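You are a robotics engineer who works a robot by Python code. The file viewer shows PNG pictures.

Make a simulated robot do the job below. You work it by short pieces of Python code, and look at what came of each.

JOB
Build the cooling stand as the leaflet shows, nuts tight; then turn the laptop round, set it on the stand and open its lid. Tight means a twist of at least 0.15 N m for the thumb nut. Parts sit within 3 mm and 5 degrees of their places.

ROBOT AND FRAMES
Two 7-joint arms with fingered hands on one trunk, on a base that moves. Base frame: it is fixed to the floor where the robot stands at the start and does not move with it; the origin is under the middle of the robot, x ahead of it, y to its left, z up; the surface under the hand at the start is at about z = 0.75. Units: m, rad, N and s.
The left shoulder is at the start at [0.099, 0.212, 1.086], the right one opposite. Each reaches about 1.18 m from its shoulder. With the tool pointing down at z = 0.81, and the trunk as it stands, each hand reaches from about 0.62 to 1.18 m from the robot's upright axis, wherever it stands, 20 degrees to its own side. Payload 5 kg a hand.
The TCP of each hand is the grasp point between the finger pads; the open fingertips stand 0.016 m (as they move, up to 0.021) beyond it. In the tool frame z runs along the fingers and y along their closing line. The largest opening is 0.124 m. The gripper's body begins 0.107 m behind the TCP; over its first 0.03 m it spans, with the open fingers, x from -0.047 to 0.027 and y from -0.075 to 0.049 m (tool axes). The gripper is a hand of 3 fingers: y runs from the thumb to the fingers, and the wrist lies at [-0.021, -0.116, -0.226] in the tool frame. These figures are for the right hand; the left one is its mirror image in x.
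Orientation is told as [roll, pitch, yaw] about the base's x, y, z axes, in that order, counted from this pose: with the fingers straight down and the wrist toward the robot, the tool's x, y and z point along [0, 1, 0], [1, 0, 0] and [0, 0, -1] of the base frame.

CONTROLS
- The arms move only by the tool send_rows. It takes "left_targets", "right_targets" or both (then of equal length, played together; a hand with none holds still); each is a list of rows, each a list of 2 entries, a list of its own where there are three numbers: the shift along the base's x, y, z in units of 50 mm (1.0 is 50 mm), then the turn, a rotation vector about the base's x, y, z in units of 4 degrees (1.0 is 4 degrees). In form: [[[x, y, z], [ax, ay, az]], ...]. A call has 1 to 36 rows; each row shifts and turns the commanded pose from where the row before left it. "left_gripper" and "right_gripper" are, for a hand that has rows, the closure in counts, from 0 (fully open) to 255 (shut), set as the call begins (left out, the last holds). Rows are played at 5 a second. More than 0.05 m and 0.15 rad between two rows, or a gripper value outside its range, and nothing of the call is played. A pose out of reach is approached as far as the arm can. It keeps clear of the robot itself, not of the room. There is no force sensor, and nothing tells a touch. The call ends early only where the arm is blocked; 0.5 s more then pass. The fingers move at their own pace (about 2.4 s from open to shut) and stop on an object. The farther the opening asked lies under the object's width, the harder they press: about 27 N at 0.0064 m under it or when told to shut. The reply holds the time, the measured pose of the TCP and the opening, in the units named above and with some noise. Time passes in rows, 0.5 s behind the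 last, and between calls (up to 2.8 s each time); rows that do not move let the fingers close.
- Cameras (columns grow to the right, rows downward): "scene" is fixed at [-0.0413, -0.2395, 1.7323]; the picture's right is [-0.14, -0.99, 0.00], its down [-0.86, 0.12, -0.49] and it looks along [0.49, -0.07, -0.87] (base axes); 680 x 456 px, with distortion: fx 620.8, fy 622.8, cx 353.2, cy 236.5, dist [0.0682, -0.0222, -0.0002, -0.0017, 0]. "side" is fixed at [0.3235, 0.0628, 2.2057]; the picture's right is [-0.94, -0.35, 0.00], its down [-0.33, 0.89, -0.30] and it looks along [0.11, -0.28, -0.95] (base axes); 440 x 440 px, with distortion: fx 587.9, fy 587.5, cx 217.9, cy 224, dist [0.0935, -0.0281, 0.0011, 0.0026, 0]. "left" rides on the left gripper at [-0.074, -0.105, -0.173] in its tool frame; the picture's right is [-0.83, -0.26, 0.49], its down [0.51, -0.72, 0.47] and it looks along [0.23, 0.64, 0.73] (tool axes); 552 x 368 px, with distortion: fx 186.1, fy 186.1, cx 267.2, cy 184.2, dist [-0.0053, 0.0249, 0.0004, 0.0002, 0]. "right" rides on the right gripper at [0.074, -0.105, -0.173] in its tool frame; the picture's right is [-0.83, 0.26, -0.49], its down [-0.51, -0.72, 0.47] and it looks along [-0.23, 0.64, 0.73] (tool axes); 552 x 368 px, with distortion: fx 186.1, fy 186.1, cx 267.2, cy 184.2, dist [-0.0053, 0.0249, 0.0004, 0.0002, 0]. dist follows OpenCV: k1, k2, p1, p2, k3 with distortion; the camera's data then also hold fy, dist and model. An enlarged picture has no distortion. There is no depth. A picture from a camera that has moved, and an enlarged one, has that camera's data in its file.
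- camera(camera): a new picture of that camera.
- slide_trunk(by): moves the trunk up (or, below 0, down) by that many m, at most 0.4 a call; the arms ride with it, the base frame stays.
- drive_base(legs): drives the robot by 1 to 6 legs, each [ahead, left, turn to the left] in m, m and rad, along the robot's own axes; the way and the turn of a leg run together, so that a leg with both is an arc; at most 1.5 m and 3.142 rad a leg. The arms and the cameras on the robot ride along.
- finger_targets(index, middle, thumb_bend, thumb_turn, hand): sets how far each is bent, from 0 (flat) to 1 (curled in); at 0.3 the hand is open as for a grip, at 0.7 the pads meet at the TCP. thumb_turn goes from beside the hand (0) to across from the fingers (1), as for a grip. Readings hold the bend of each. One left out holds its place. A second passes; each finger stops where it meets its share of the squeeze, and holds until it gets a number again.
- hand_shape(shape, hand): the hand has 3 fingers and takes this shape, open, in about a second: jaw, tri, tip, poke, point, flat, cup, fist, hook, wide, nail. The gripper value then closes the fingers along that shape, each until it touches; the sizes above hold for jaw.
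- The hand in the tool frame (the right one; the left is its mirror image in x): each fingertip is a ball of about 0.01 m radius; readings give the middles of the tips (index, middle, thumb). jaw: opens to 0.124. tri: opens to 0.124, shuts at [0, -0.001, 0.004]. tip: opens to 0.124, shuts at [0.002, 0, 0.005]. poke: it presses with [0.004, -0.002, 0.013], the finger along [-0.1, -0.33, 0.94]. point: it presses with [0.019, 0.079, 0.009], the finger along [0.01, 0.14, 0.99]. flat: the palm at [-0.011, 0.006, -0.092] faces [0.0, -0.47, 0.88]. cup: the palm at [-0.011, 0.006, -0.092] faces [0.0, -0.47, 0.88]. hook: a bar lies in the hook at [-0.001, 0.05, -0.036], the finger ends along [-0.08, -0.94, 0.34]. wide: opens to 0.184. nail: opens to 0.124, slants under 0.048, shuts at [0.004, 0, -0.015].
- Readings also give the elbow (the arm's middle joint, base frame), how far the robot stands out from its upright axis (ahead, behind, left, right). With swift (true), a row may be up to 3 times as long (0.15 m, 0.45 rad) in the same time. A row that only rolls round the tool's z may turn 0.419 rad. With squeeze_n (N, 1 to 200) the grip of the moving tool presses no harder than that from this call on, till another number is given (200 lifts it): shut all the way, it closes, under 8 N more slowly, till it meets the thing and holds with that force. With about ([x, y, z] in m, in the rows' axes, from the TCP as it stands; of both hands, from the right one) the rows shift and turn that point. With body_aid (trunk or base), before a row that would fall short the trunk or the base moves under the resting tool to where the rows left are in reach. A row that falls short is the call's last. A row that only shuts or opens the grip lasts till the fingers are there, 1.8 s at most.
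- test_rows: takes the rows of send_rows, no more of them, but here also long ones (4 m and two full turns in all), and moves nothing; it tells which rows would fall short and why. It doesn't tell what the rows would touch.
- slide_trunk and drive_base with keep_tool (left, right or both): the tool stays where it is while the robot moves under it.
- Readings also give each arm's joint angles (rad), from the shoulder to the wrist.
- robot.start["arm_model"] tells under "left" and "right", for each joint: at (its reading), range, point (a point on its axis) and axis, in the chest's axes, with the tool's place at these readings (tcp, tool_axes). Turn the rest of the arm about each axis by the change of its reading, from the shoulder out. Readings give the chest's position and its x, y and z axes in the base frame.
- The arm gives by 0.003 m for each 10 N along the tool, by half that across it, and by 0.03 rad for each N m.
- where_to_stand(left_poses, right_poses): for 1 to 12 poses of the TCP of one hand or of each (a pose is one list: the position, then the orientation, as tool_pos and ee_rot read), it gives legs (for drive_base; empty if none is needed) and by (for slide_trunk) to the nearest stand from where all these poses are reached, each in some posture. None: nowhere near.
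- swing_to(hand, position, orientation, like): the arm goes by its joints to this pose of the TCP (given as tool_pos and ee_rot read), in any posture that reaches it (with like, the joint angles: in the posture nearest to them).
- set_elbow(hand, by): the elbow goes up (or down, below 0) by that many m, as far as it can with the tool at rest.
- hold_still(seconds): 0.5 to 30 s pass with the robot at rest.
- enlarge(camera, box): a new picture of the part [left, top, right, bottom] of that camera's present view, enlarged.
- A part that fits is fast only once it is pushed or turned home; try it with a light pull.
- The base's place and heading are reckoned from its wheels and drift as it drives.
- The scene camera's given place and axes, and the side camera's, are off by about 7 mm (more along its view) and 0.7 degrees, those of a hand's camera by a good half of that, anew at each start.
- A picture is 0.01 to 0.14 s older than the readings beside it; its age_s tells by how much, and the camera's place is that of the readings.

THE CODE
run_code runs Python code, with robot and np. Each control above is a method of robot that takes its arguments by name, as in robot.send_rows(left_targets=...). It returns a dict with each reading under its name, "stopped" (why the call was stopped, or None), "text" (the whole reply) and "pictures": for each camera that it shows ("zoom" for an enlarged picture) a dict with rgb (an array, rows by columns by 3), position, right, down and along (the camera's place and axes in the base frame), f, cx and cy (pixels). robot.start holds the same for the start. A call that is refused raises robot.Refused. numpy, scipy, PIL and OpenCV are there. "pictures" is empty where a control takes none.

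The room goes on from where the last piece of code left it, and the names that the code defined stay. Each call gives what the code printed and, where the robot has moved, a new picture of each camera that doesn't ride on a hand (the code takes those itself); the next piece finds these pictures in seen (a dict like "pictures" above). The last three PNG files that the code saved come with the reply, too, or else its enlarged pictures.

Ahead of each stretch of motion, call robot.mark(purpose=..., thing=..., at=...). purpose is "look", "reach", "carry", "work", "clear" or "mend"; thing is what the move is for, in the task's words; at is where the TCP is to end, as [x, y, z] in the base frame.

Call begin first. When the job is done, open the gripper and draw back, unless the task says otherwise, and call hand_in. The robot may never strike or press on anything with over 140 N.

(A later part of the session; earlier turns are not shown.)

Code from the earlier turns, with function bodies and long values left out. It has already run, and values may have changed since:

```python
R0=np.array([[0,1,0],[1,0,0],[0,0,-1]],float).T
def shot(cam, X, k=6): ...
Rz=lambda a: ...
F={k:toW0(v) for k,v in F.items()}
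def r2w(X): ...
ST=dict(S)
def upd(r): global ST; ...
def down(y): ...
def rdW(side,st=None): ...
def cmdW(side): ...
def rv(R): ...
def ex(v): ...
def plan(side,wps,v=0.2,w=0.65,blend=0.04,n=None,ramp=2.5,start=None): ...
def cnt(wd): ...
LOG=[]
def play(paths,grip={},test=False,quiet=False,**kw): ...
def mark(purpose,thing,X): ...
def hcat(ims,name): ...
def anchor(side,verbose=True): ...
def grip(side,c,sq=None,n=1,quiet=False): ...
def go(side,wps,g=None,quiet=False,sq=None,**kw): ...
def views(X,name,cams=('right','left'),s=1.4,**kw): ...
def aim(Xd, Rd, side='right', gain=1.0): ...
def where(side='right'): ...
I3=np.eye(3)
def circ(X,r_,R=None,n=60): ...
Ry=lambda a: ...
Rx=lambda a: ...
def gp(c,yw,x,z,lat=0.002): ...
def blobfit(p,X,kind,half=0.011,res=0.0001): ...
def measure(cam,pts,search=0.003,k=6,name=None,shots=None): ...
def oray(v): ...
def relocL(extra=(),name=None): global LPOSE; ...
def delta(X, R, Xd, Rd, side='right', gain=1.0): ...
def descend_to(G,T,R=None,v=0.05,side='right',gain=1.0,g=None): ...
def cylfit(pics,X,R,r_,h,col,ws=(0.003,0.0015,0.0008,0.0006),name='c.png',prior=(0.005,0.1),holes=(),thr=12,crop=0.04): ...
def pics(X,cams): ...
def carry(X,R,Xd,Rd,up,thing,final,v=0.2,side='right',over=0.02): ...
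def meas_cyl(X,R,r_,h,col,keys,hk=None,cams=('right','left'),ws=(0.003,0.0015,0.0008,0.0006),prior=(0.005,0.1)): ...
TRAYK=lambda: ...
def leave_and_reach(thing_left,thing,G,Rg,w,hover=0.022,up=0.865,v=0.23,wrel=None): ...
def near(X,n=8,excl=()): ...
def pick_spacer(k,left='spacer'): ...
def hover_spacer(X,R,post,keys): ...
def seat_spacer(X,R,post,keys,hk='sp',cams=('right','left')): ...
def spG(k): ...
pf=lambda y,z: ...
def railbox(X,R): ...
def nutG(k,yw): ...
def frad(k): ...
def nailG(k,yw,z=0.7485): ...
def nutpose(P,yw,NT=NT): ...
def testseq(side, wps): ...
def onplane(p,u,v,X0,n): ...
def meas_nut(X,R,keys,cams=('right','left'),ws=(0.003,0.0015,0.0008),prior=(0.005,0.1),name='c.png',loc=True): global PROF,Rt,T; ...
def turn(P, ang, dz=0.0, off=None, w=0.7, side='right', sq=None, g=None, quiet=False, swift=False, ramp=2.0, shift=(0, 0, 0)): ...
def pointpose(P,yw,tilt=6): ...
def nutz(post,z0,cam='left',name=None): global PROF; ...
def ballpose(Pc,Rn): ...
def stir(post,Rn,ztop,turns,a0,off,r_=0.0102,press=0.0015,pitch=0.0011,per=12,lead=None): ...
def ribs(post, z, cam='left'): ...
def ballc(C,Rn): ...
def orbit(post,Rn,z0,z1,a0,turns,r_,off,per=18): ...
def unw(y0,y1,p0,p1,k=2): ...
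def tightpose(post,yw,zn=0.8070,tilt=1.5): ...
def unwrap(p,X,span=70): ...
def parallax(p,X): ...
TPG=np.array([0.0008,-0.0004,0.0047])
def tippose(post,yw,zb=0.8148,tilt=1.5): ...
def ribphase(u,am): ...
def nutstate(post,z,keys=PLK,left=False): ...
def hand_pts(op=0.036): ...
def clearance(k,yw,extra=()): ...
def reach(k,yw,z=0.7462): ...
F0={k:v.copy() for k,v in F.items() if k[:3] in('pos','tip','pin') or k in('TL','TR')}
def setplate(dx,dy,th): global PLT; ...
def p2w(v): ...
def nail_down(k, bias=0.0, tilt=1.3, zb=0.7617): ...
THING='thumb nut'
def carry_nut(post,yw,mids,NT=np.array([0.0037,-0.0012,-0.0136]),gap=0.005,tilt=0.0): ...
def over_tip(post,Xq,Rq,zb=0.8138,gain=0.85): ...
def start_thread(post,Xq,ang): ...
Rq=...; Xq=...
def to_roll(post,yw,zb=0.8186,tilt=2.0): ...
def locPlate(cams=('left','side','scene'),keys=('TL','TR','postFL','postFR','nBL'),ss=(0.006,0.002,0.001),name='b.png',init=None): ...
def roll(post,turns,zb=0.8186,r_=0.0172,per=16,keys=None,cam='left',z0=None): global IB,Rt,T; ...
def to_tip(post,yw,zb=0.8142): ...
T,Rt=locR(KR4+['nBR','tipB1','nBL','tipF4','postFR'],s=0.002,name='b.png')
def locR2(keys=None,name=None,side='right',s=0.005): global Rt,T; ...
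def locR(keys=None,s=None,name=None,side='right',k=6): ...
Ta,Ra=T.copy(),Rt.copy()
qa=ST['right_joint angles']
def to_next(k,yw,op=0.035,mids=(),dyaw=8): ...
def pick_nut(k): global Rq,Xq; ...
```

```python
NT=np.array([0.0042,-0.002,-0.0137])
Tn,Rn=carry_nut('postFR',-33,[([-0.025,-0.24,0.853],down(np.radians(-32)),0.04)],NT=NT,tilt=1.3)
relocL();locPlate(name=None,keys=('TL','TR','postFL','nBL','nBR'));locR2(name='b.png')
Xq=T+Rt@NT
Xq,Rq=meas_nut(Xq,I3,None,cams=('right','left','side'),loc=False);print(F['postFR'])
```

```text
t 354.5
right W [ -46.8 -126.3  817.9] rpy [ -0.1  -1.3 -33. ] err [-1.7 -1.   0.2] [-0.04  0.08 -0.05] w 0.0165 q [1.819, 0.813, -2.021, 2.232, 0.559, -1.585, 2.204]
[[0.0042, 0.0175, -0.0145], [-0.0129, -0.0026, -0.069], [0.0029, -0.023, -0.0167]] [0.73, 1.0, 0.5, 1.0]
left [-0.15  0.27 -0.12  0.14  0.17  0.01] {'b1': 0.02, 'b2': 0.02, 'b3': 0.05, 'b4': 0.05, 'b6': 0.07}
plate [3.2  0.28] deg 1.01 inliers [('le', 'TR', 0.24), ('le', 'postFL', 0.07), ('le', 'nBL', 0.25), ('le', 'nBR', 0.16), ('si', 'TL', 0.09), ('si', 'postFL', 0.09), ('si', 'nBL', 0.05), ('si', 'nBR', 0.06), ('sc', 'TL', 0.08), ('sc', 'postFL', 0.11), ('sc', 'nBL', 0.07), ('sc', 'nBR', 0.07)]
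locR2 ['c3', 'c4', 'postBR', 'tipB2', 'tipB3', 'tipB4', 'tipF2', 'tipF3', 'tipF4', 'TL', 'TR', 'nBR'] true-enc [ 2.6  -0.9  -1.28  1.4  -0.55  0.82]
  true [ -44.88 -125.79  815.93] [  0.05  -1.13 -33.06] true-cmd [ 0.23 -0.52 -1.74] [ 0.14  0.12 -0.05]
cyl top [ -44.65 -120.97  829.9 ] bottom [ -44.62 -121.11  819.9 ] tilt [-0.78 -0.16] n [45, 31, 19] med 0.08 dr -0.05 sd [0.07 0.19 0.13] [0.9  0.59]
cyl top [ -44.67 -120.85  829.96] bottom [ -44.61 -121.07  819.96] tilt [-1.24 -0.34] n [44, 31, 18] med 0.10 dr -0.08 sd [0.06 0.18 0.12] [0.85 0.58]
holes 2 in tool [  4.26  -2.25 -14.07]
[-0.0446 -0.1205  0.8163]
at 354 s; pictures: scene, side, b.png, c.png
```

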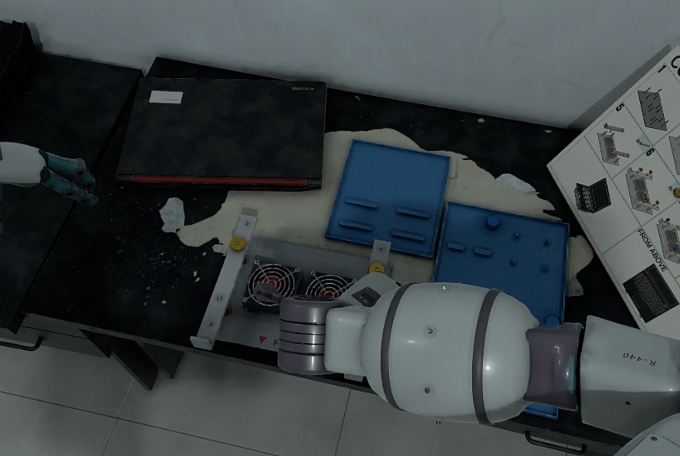

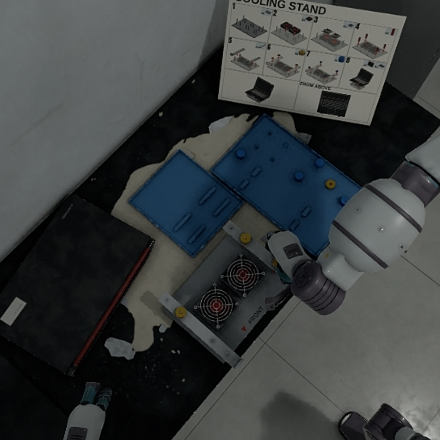

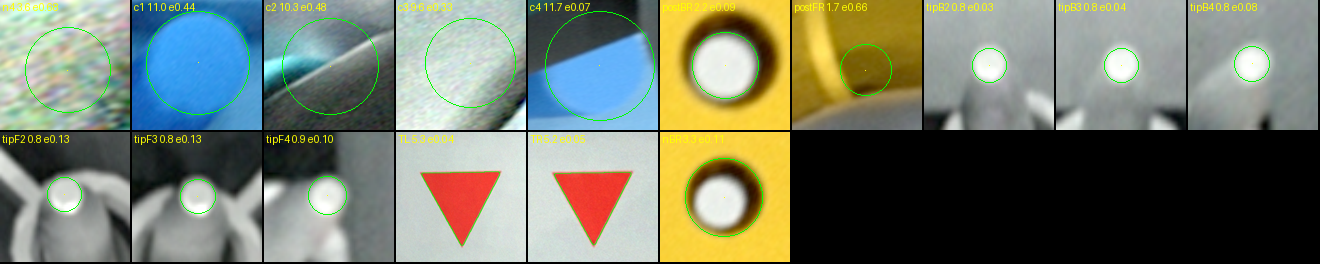

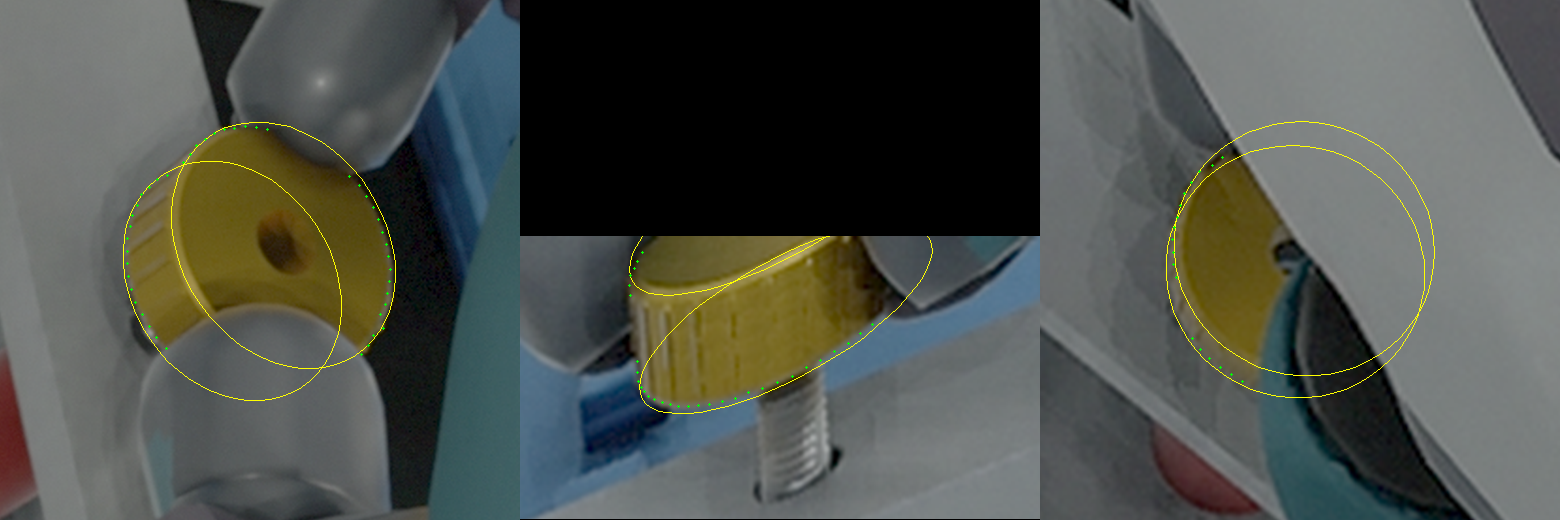

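```python
over_tip('postFR',Xq,ex(rv(Rq)*0.6),zb=0.8133)
relocL();locR2()
Xq,Rq=meas_nut(np.r_[F['postFR'][:2],0.8235],I3,None,cams=('right','left','side'),loc=False);print(F['postFR'])
```

```text
t 355.4
right W [ -47.6 -125.4  811.5] rpy [  0.8  -0.3 -33. ] err [-2.5 -0.6  0.5] [ 0.44  0.18 -0.03] w 0.0165 q [1.808, 0.82, -2.019, 2.227, 0.553, -1.564, 2.206]
left [ 0.11  0.32 -0.06  0.11 -0.02  0.16] {'b1': 0.02, 'b2': 0.02, 'b3': 0.05, 'b4': 0.08, 'b6': 0.09}
locR2 ['c3', 'c4', 'postBR', 'tipB2', 'tipB3', 'tipB4', 'tipF2', 'tipF3', 'tipF4', 'TL', 'TR', 'nBR'] true-enc [ 1.68  0.42 -1.08 -2.25  0.25 -1.3 ]
  true [ -45.16 -124.82  811.32] [  0.54  -0.49 -33.11] true-cmd [-0.04  0.05  0.36] [ 0.15  0.18 -0.1 ]
cyl top [ -44.86 -120.3   825.  ] bottom [ -44.88 -120.38  815.  ] tilt [-0.42  0.12] n [44, 39, 20] med 0.10 dr -0.00 sd [0.07 0.18 0.14] [0.87 0.65]
cyl top [ -44.82 -120.34  824.99] bottom [ -44.82 -120.4   815.  ] tilt [-0.35  0.01] n [44, 32, 20] med 0.09 dr 0.01 sd [0.07 0.13 0.1 ] [0.63 0.62]
holes 2 in tool [  4.07  -2.04 -13.66]
[-0.0446 -0.1205  0.8163]
at 355 s; pictures: scene, side, c.png
```

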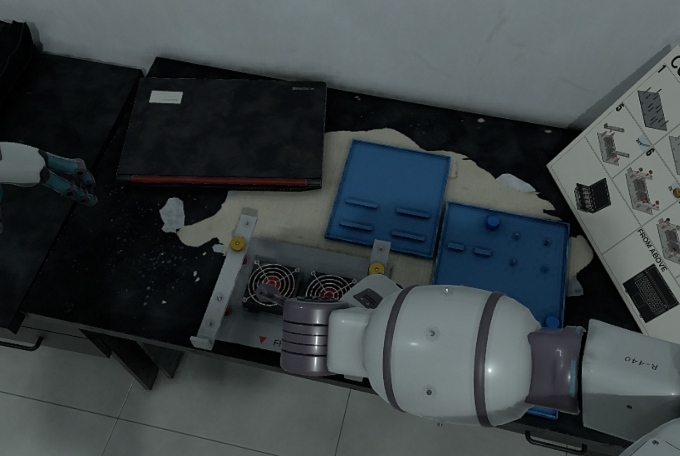

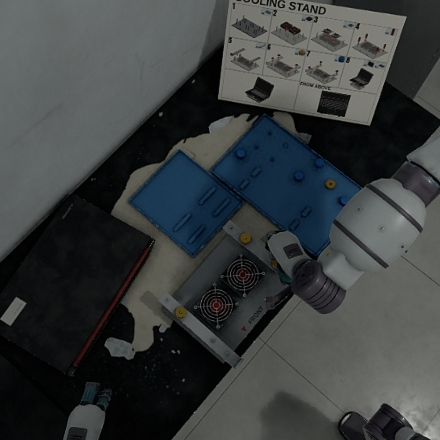

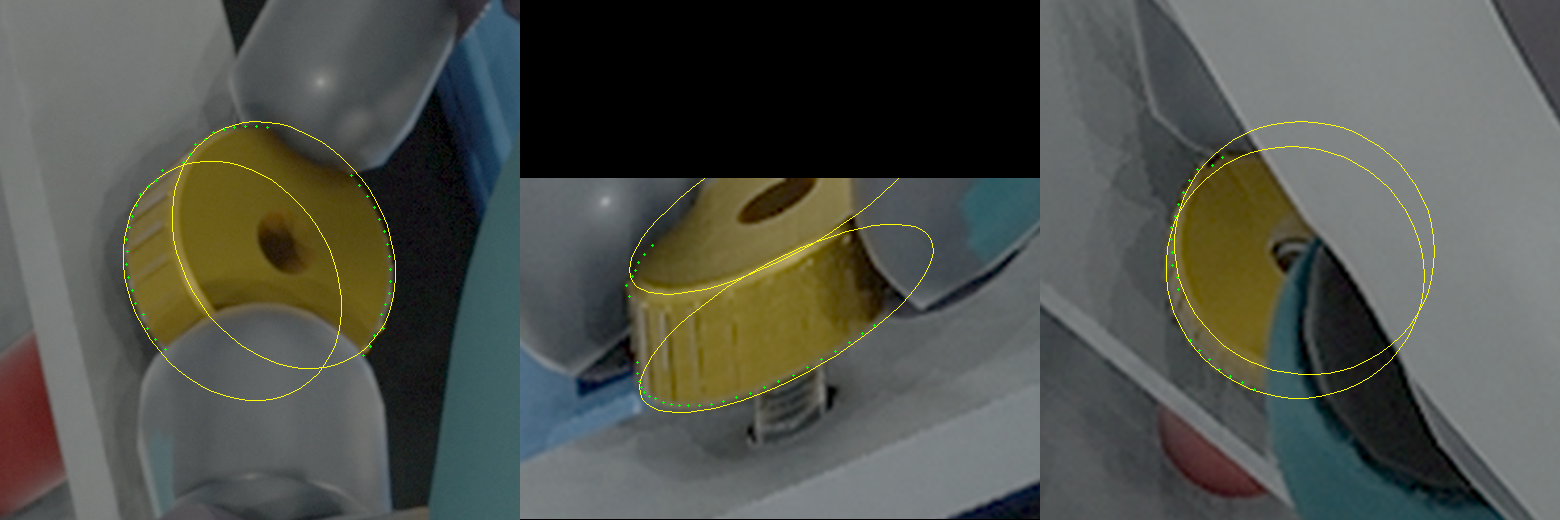

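```python
c=cmdW('right');d=np.r_[(F['postFR']-Xq)[:2]*0.6,-0.0025]
mark('carry',THING,c[0]+d)
go('right',[(c[0]+d,c[1])],v=0.012,quiet=True)
relocL();locR2()
Xq,Rq=meas_nut(np.r_[F['postFR'][:2],0.8228],I3,None,cams=('right','left','side'),loc=False);print(F['postFR'])
```

```text
left [ 0.12 -0.    0.01 -0.06 -0.04  0.02] {'b1': 0.03, 'b2': 0.02, 'b3': 0.05, 'b4': 0.08, 'b6': 0.07}
locR2 ['c1', 'c2', 'postBR', 'tipB2', 'tipB3', 'tipB4', 'tipF2', 'tipF3', 'tipF4', 'TL', 'TR', 'nBR'] true-enc [ 2.12  0.69 -0.98 -0.34  1.76  0.15]
  true [ -45.04 -125.22  807.9 ] [  0.59  -0.41 -33.05] true-cmd [-0.02 -0.23 -0.56] [ 0.24  0.22 -0.04]
cyl top [ -44.69 -120.42  821.53] bottom [ -44.76 -120.42  811.53] tilt [0.02 0.42] n [45, 38, 20] med 0.11 dr -0.01 sd [0.08 0.14 0.1 ] [0.61 0.8 ]
cyl top [ -44.69 -120.39  821.56] bottom [ -44.79 -120.41  811.56] tilt [-0.09  0.6 ] n [43, 37, 20] med 0.10 dr -0.01 sd [0.05 0.1  0.08] [0.46 0.62]
holes 1 in tool [  4.38  -2.24 -13.64]
[-0.0446 -0.1205  0.8163]
at 356 s; pictures: scene, side, c.png
```

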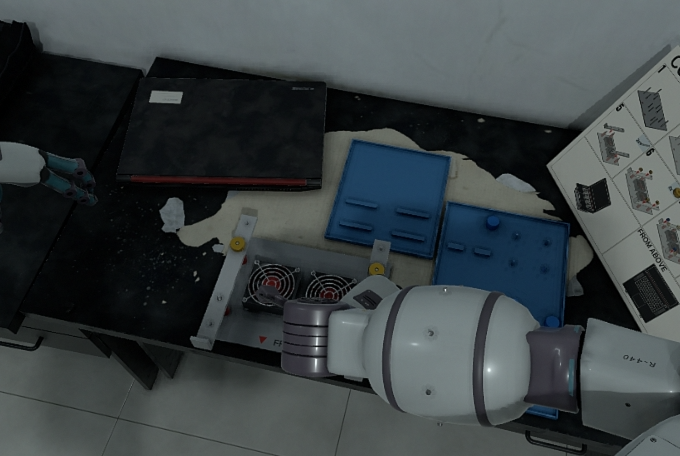

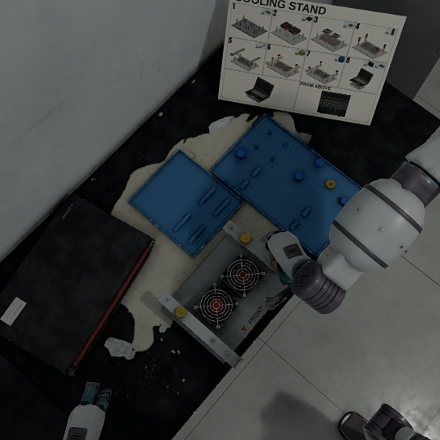

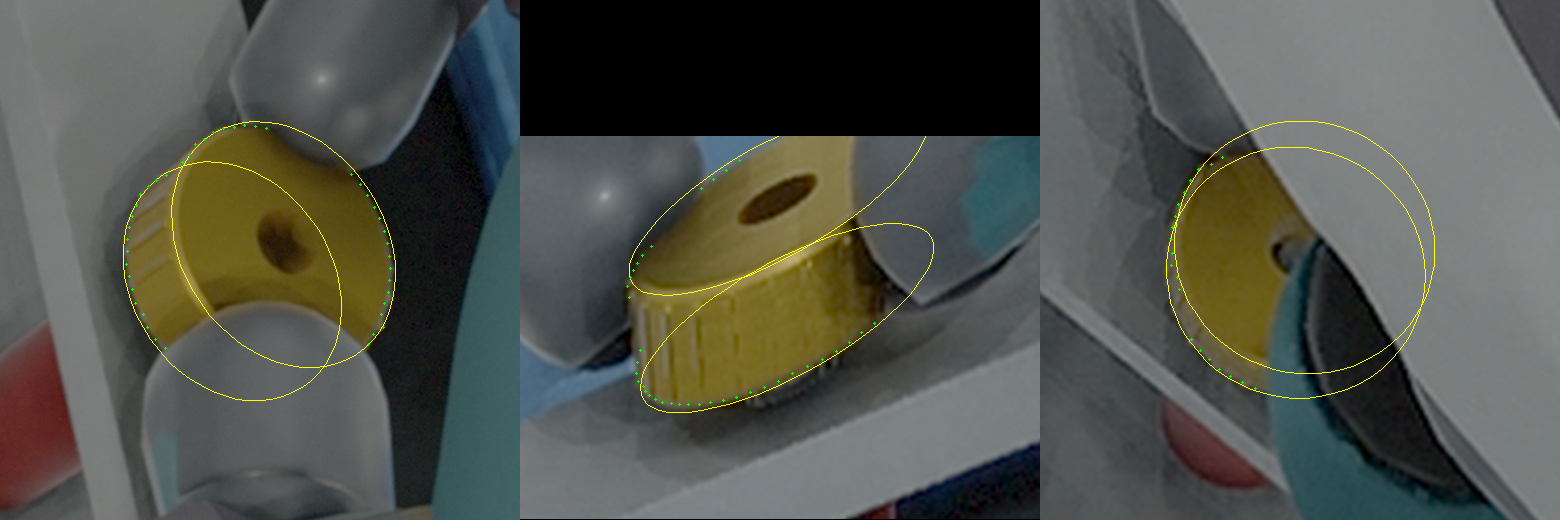

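```python
c=cmdW('right')
print(testseq('right',[(c[0],Rz(np.radians(-a))@c[1]) for a in (20,40,60,75)]))
off=(T-c[0])*[1,1,0]
mark('work',THING,c[0])
turn(F['postFR'],-60,dz=-0.0008,off=off,w=0.72)
relocL();locR2()
Xq,Rq=meas_nut(np.r_[F['postFR'][:2],0.8213],I3,None,cams=('right','left'),loc=False)
if np.degrees(np.linalg.norm(rv(Rq)[:2]))<3:
    IB=np.array([0.0008,0.0705,0.0035])
    Rp,a1=to_roll('postFR',-45)
    relocL();locR2();tips=np.array(ST['right_fingertips']);print((T+tips@Rt.T)*1000)
    z=nutz('postFR',0.8212,name='a.png')
```

```text
right hand would fall short: row 4 (row 4: joint 2, 6 at its end (1 is at the shoulder); short by 0.002 m and 0.052 rad; another posture of the arm reaches the last pose; with body_aid the robot looks for a place from which the rows are in reach)
right fingertips at the last pose, as now bent (base frame): [[0.307, -0.322, 0.826], [0.305, -0.295, 0.881], [0.329, -0.29, 0.828]]
t 358.3
right W [ -51.  -122.9  809.1] rpy [  0.9  -0.3 -93.1] err [-2.1 -0.6  1.4] [ 0.39 -0.37 -0.08] w 0.0162 q [1.63, 0.653, -1.721, 1.981, 1.073, -2.005, 3.009]
left [-0.24 -0.03  0.13 -0.18  0.09 -0.08] {'b1': 0.03, 'b2': 0.02, 'b3': 0.03, 'b4': 0.05, 'b6': 0.1}
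locR2 ['n4', 'c2', 'c3', 'postBR', 'tipB3', 'tipB4', 'tipF3', 'TR', 'nBR'] true-enc [ 3.19 -1.33 -0.34 -0.49  1.1   3.58]
  true [ -48.96 -122.42  808.14] [  0.72  -0.41 -92.93] true-cmd [-0.09 -0.11  0.48] [ 0.3  -0.22  0.08]
cyl top [ -44.6  -120.79  820.86] bottom [ -44.81 -120.8   810.86] tilt [-0.01  1.22] n [42, 16] med 0.08 dr 0.05 sd [0.09 0.18 0.16] [1.44 1.01]
cyl top [ -44.65 -120.77  820.81] bottom [ -44.83 -120.86  810.81] tilt [-0.49  0.99] n [41, 16] med 0.09 dr 0.05 sd [0.12 0.19 0.2 ] [1.66 0.87]
holes 1 in tool [  4.38  -1.77 -12.63]
t 363.2
right W [-79.3 -90.4 821.5] rpy [ -0.2  -2.1 -44.8] err [-2.9 -0.5 -0.2] [-0.23  0.09  0.2 ] w 0.1096 q [1.847, 0.66, -2.056, 2.246, 0.714, -1.766, 2.512]
[[-0.0009, 0.0698, 0.0028], [-0.0132, -0.004, -0.0574], [-0.0002, -0.0712, 0.002]] [0.31, 0.93, 0.34, 0.97]
left [ 0.13  0.05  0.03 -0.05 -0.1   0.01] {'b1': 0.03, 'b2': 0.03, 'b3': 0.03, 'b4': 0.05, 'b6': 0.08}
locR2 ['n4', 'c1', 'postBR', 'tipB1', 'tipB2', 'tipB3', 'tipB4', 'tipF1', 'tipF2', 'tipF3', 'tipF4', 'TL', 'TR', 'nBR'] true-enc [ 3.37 -0.18 -0.77  0.29  1.37 -1.68]
  true [-77.06 -90.56 820.57] [ -0.24  -2.05 -44.97] true-cmd [-0.68 -0.63 -1.07] [-0.2   0.13  0.02]
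[[ -28.2873 -140.5759  820.2691]
 [ -90.5077  -95.4557  877.8414]
 [-127.5024  -40.4737  816.0226]]
cyl top [ -44.66 -120.54  821.54] bottom [ -44.66 -120.54  811.54] tilt [0.01 0.01] n [65] med 0.07 dr 0.02 sd [0.04 0.03 0.04] [0.06 0.06]
at 371 s; pictures: scene, side, c.png, a.png
```

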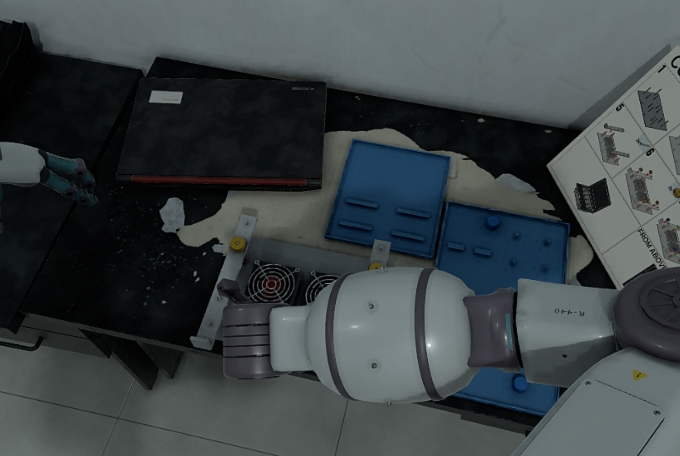

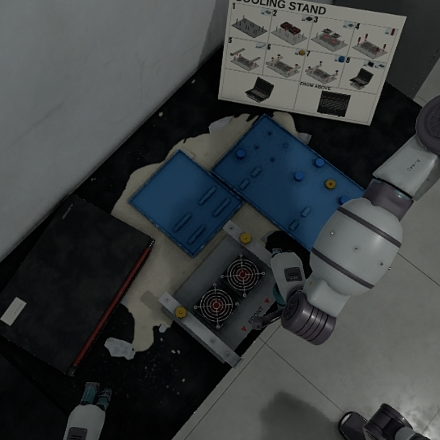

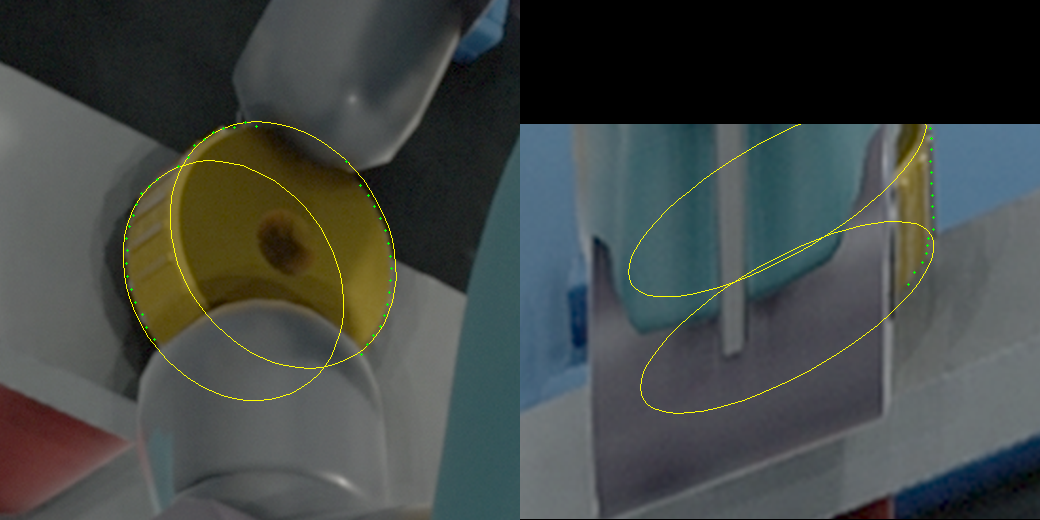

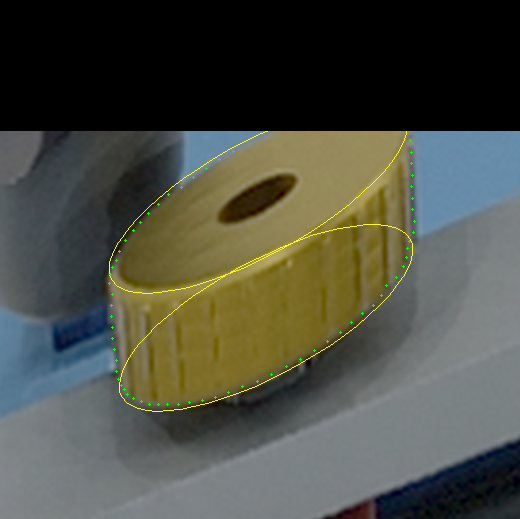

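```python
anchor('right');IB=np.array([0.0003,0.0707,0.003])
PKEYS=('TL','TR','postFL','nBL','nBR')
z=roll('postFR',4,z0=z-0.0024,zb=0.8186)
```

```text
anchor right [-77.06 -90.56 820.57] [ -0.24  -2.05 -44.97] shift [-0.68 -0.63 -1.07] [-0.2   0.13  0.02]
left [-0.07 -0.   -0.13  0.01  0.14 -0.1 ] {'b1': 0.03, 'b2': 0.02, 'b3': 0.06, 'b4': 0.08, 'b6': 0.06}
plate [3.03 0.2 ] deg 0.91 inliers [('le', 'TR', 0.43), ('le', 'postFL', 0.1), ('le', 'nBL', 0.39), ('le', 'nBR', 0.15), ('si', 'TL', 0.04), ('si', 'TR', 0.12), ('si', 'postFL', 0.04), ('si', 'nBL', 0.09), ('si', 'nBR', 0.08), ('sc', 'nBL', 0.11), ('sc', 'nBR', 0.44)]
locR2 ['c1', 'c4', 'postBR', 'tipB1', 'tipB2', 'tipB3', 'tipB4', 'tipF1', 'tipF2', 'tipF3', 'tipF4', 'TL', 'TR', 'nBR'] true-enc [ 2.94  0.17 -1.11  0.53  0.18 -0.91]
  true [-80.67 -86.59 818.68] [ -0.06  -2.35 -45.08] true-cmd [ 3.36 -2.53 -0.39] [-0.09 -0.33 -0.11]
ball [ -29.7 -139.9  819.6] post [ -45.  -120.5  816.3] [-0.0015  0.0737  0.0021] [0.28, 0.93, 0.34, 0.97]
cyl top [ -45.61 -120.53  819.45] bottom [ -45.62 -120.53  809.45] tilt [0.01 0.01] n [58] med 0.08 dr -0.01 sd [0.05 0.03 0.05] [0.06 0.06]
at 397 s; pictures: scene, side, c.png
```

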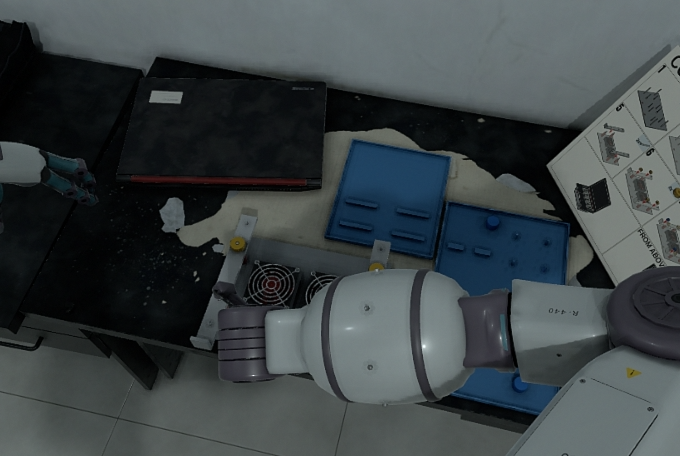

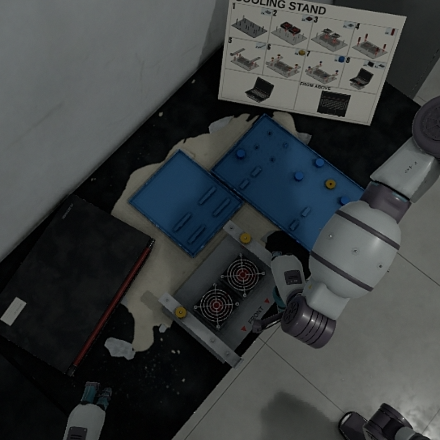

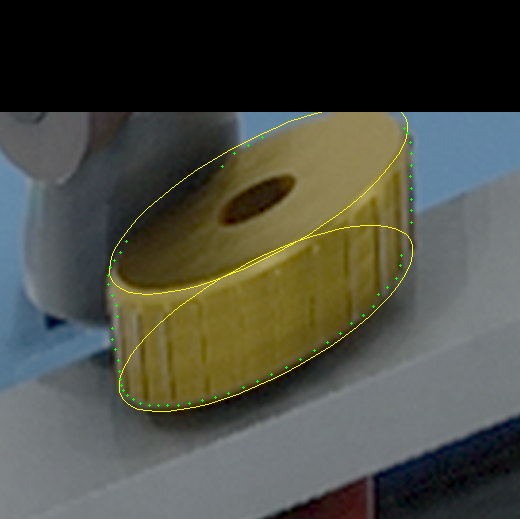

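```python
for l in LOG[-4:]:
    st=l[1];print(st['time_s'],((rdW('right',st)[0]-r2w(l[0]['right'][0]))*1000).round(1),st['right_fingertips'][0])
c=cmdW('right');OFFXY=(T-c[0])[:2]*0.75
z=roll('postFR',2.25,z0=z-0.0012,zb=0.8182)
```

```text
360.7 [-2.2 -0.4  0.3] [0.0042, 0.028, -0.0134]
363.2 [-2.9 -0.5 -0.2] [-0.0009, 0.0698, 0.0028]
377.7 [ 2.3 -1.6  1.7] [0.002, 0.0693, 0.0038]
384.6 [-1.8  0.1  1. ] [-0.0015, 0.0737, 0.0021]
left [-0.02 -0.01  0.12 -0.15 -0.03 -0.04] {'b1': 0.03, 'b2': 0.02, 'b3': 0.02, 'b4': 0.05, 'b6': 0.08}
plate [1.85 0.95] deg 0.37 inliers [('le', 'TR', 0.31), ('le', 'postFL', 0.3), ('le', 'nBR', 0.19), ('si', 'TL', 0.1), ('si', 'TR', 0.08), ('si', 'postFL', 0.08), ('si', 'nBL', 0.01), ('si', 'nBR', 0.01), ('sc', 'postFL', 0.12), ('sc', 'nBL', 0.05), ('sc', 'nBR', 0.01)]
locR2 ['c3', 'postFR', 'tipB1', 'tipB2', 'tipB3', 'tipF1', 'tipF2', 'tipF3', 'tipF4', 'TR'] true-enc [0.05 0.09 0.92 1.52 2.41 0.28]
  true [-112.02  -79.45  819.14] [ -0.13  -2.04 -45.1 ] true-cmd [-0.73  0.07  0.07] [ 0.08 -0.07 -0.13]
ball [ -64.9 -127.3  818.3] post [ -47.3 -119.3  816.3] [-0.0004  0.0671  0.0032] [0.33, 0.93, 0.34, 0.97]
cyl top [ -47.2  -119.32  818.39] bottom [ -47.2  -119.32  808.39] tilt [0.01 0.  ] n [64] med 0.06 dr -0.05 sd [0.06 0.03 0.04] [0.06 0.06]
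at 418 s; pictures: scene, side, c.png
```

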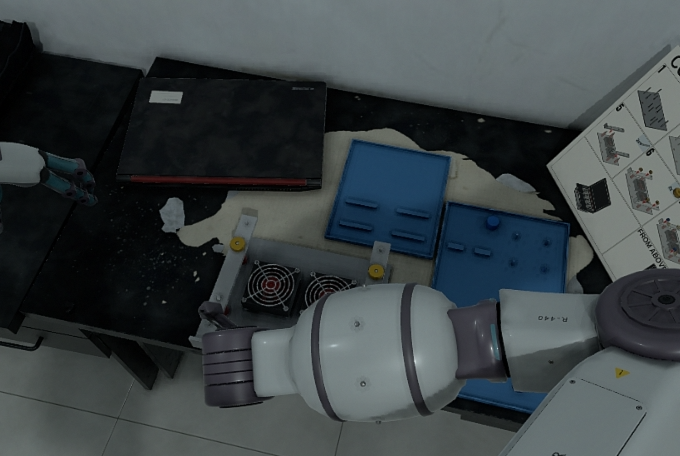

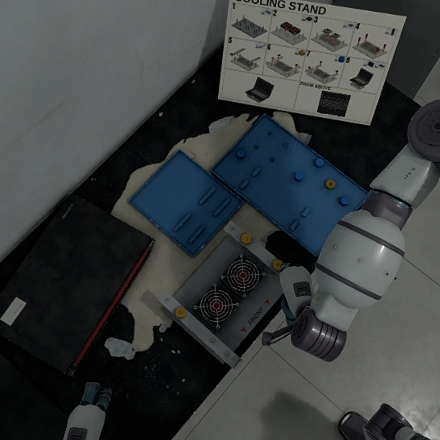

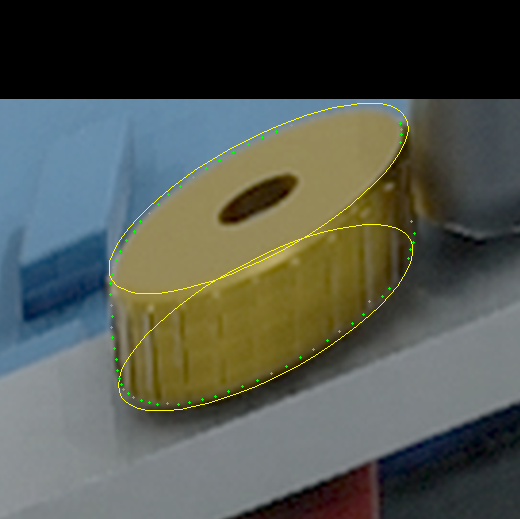

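```python
OFFXY=np.array([-0.0005,0.0004])
z=roll('postFR',3.75,z0=z-0.0014,zb=0.8178)
X=np.r_[F['postFR'][:2],0.8168]
for cam in ('left','side'):
    q=shot(cam,X,6);zh,zt=parallax(q,X);print(cam,zh,zt,(zh-zt)*1000)
```

```text
left [ 0.27  0.13 -0.24  0.17  0.    0.09] {'b1': 0.02, 'b2': 0.02, 'b3': 0.06, 'b4': 0.08, 'b6': 0.04}
plate [2.   1.03] deg 0.40 inliers [('le', 'TR', 0.01), ('le', 'postFL', 0.11), ('le', 'nBL', 0.29), ('le', 'nBR', 0.08), ('si', 'TL', 0.11), ('si', 'TR', 0.04), ('si', 'postFL', 0.07), ('si', 'nBL', 0.07), ('si', 'nBR', 0.07), ('sc', 'postFL', 0.04), ('sc', 'nBL', 0.07), ('sc', 'nBR', 0.03)]
locR2 ['c3', 'c4', 'postBR', 'postFR', 'tipB1', 'tipB2', 'tipB3', 'tipB4', 'tipF1', 'tipF2', 'tipF3', 'tipF4', 'TL', 'TR', 'nBR'] true-enc [ 2.32  0.05 -0.21  1.33 -0.76 -0.82]
  true [-87.32 -87.81 818.76] [ -0.12  -2.47 -45.18] true-cmd [ 2.65 -2.24  0.56] [-0.22 -0.38 -0.2 ]
ball [ -37.3 -138.2  818.5] post [ -47.1 -119.3  816.3] [0.     0.0709 0.0033] [0.29, 0.93, 0.34, 0.97]
cyl top [ -47.47 -119.27  816.96] bottom [ -47.47 -119.27  806.96] tilt [0.01 0.01] n [70] med 0.07 dr -0.02 sd [0.04 0.03 0.04] [0.06 0.06]
left 0.8168172052469604 0.8163576102443681 0.4595950025922946
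side 0.8192425056148489 0.8201824406840277 -0.9399350691787767
at 445 s; pictures: scene, side, c.png
```

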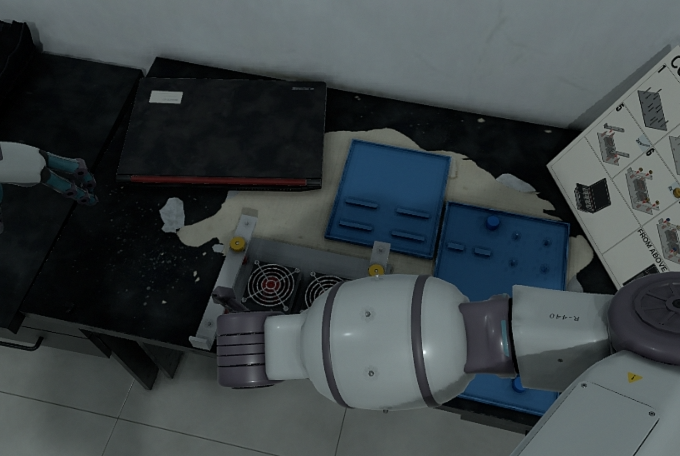

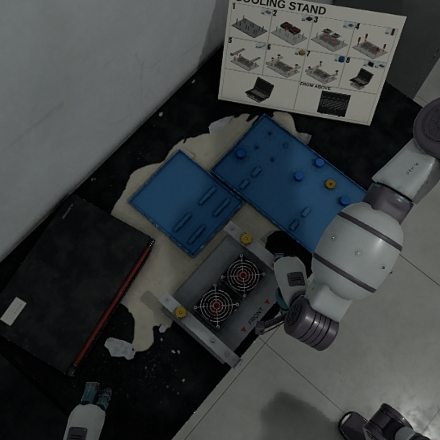

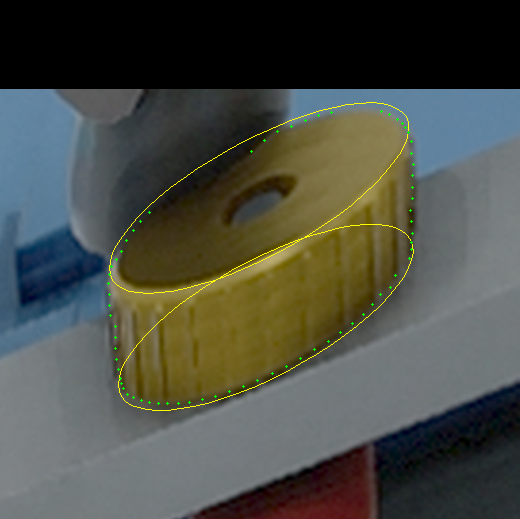

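```python
F0['nFR']=np.array([-0.05,-0.12,0.8168]);setplate(*PLT)
def to_tip(post,yw,zb=0.8138):
    c=cmdW('right')
    r=upd(robot.hand_shape(shape='tip',hand='right'))
    G,Rg=tippose(post,yw,zb=zb)
    mark('reach',THING,G)
    p=plan('right',[(G+[0,0,0.003],Rg)],n=6)
    play({'right':p+[(G+[0,0,0.002],Rg),(G+[0,0,0.001],Rg),(G,Rg)]},grip={'right':cnt(0.034)},squeeze_n=27)
    return G,Rg
G,Rg=to_tip('postFR',-68)
c=cmdW('right');print(testseq('right',[(c[0],Rz(np.radians(-a))@c[1]) for a in (15,25,30,33,36,39)]))
UW=[];im,z=nutstate('postFR',0.8168);hcat([im],'a.png');print(F['postFR'],(T+Rt@TPG)*1000)
```

```text
t 450.1
right W [ -49.5 -119.1  819.1] rpy [  0.3  -1.6 -67.9] err [-1.7  0.8  0.5] [ 0.05 -0.27  0.13] w 0.0702 q [1.777, 0.67, -1.918, 2.103, 0.904, -1.871, 2.712]
right hand would fall short: row 3, 4, 5, 6 (row 3: joint 6, 7 at its end (1 is at the shoulder); short by 0.001 m and 0.087 rad; another posture of the arm reaches the last pose; with body_aid the robot looks for a place from which the rows are in reach)
right fingertips at the last pose, as now bent (base frame): [[0.282, -0.342, 0.819], [0.307, -0.288, 0.879], [0.332, -0.276, 0.817]]
locR2 ['c1', 'c3', 'postBR', 'postFR', 'tipB2', 'tipB3', 'tipB4', 'tipF2', 'tipF4', 'TR', 'nBR', 'nFR'] true-enc [ 2.25 -0.65 -1.16 -0.    1.33 -1.38]
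  true [ -46.49 -118.89  818.73] [  0.19  -1.55 -68.02] true-cmd [1.29 0.94 0.22] [ 0.03 -0.19 -0.02]
  balls [[-25.9, -169.3, 815.4], [-58.3, -90.8, 813.8]] tool [[0.2, 54.3, 4.8], [-0.4, -30.6, 4.1]] w 0.0702
  right: hole 816.83 tip 816.22 above tip 0.60
  view azimuth 79.0
  rib phase 5.3
[-0.0471 -0.1193  0.8163] [ -45.8348 -118.3285  814.0267]
at 451 s; pictures: scene, side, b.png, a.png
```

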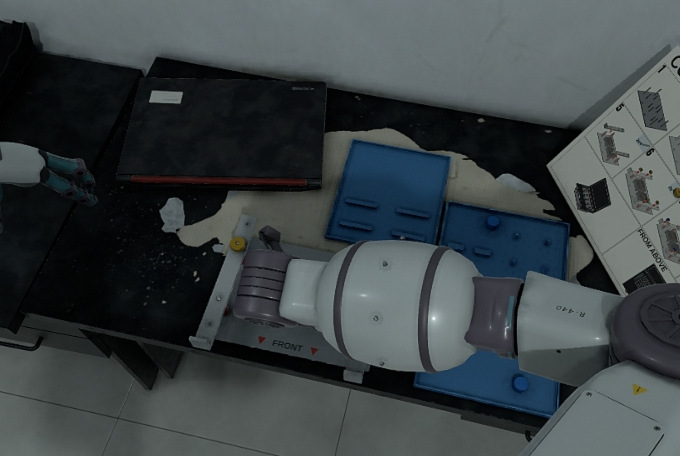

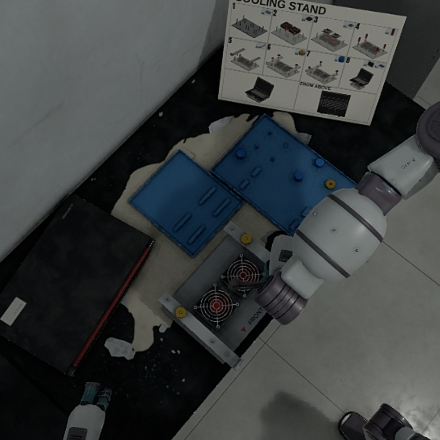

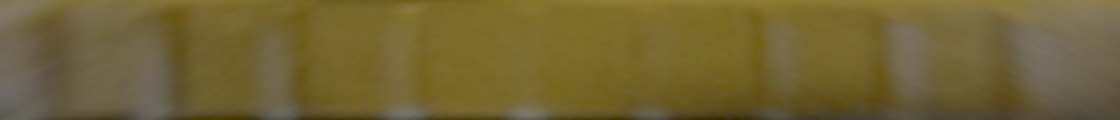

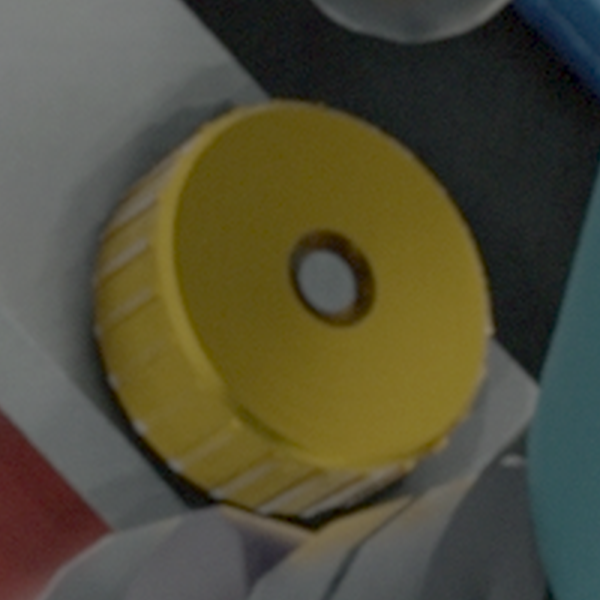

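```python
for tl,rl in ((1.5,0),(4,0),(-1,0),(1.5,3),(1.5,-3)):
    out=[]
    for ye in (-95,-98,-101,-104):
        wps=[]
        for y_ in (-66,-80,-90,ye):
            Rn=Rz(np.radians(y_))@Ry(np.radians(-tl))@Rx(np.radians(rl))@R0
            wps.append((np.r_[F['postFR'][:2],0.8135]-Rn@TPG,Rn))
        out.append('ok' if 'every' in testseq('right',wps) else 'x')
    print(tl,rl,out)
```

```text
1.5 0 ['ok', 'x', 'x', 'x']
4 0 ['x', 'x', 'x', 'x']
-1 0 ['ok', 'x', 'x', 'x']
1.5 3 ['x', 'x', 'x', 'x']
1.5 -3 ['ok', 'ok', 'x', 'x']
at 451 s; pictures: scene, side
```

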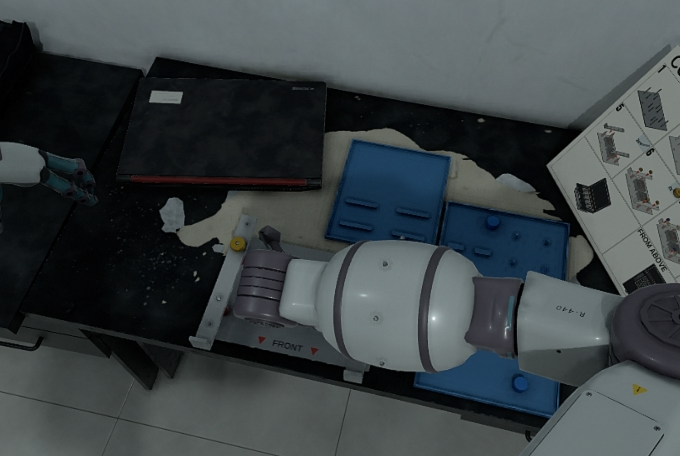

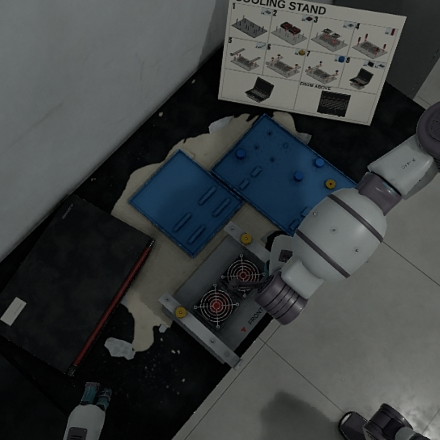

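```python
c=cmdW('right');off=(T-c[0])
Rn=Rz(np.radians(-65))@Ry(np.radians(-1.5))@Rx(np.radians(-3))@R0
G=np.r_[F['postFR'][:2],0.8138]-Rn@TPG-off*[0.8,0.8,0.5]
mark('work',THING,G)
play({'right':plan('right',[(G,Rn)],n=2)+[(G,Rn)]*3},grip={'right':255},squeeze_n=27)
im,z=nutstate('postFR',0.8168);IM=[im]
off=(T-cmdW('right')[0])*[1,1,0]
turn(F['postFR'],-33,dz=-0.001,w=0.74,ramp=1.0,off=off)
print(ST['right_fingertips'],ST['right_bend'])
relocL();locPlate(name=None,keys=PKEYS)
im,z=nutstate('postFR',0.8168);IM.append(im);hcat(IM,'a.png')
```

```text
t 452.3
right W [ -48.7 -118.7  823.6] rpy [ -2.3  -2.  -65.2] err [-0.1  1.9  5.1] [-0.11 -0.86 -0.17] w 0.0086 q [1.791, 0.663, -1.923, 2.096, 0.918, -1.874, 2.646]
locR2 ['c3', 'tipB2', 'tipB3', 'tipB4'] true-enc [ 2.05 -1.29  0.63  4.12 -0.26  0.44]
  true [ -46.32 -119.8   823.24] [ -2.21  -1.65 -65.08] true-cmd [2.24 0.71 4.8 ] [ 0.2  -0.78 -0.06]
  balls [[-38.2, -134.8, 817.6], [-54.8, -103.5, 818.9]] tool [[1.3, 16.9, 6.1], [-0.7, -18.5, 3.8]] w 0.0086
  right: hole 818.19 tip 818.84 above tip -0.64
  view azimuth 79.4
  rib phase 11.5
t 454.3
right W [ -49.3 -122.4  829.9] rpy [ -2.4  -2.3 -94.8] err [-0.3 -1.5 12.4] [-0.88 -0.55  3.27] w 0.0041 q [1.689, 0.627, -1.749, 1.941, 1.187, -2.028, 3.011]
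[[0.0039, 0.007, 0.0037], [-0.0134, -0.0031, -0.0711], [-0.0018, -0.0118, 0.0021]] [0.7, 1.0, 0.68, 1.0]
left [-1.89  0.1   1.   -0.11 -0.08 -0.07] {'b1': 0.02, 'b2': 0.02, 'b3': 0.0, 'b4': 0.03, 'b6': 0.11}
plate [1.79 0.97] deg 0.36 inliers [('le', 'nBL', 0.33), ('le', 'nBR', 0.05), ('si', 'TL', 0.07), ('si', 'TR', 0.02), ('si', 'postFL', 0.06), ('si', 'nBL', 0.04), ('si', 'nBR', 0.05), ('sc', 'TL', 0.02), ('sc', 'TR', 0.03), ('sc', 'postFL', 0.1), ('sc', 'nBL', 0.4)]
locR2 ['c1', 'c3', 'postBR', 'tipB3', 'tipB4', 'tipF3', 'tipF4', 'TR', 'nBR'] true-enc [ 2.56 -1.2  -0.24  0.61  2.33 -0.88]
  true [ -46.83 -122.59  828.78] [ -2.47  -2.28 -94.83] true-cmd [ 2.15 -1.72 11.35] [-0.83 -0.44  3.19]
  balls [[-43.7, -130.0, 825.2], [-47.7, -110.8, 826.3]] tool [[3.9, 7.0, 3.7], [-1.8, -11.8, 2.1]] w 0.0041
  right: hole 817.94 tip 814.44 above tip 3.51
  view azimuth 49.1
  rib phase 9.7
at 454 s; pictures: scene, side, b.png, a.png
```

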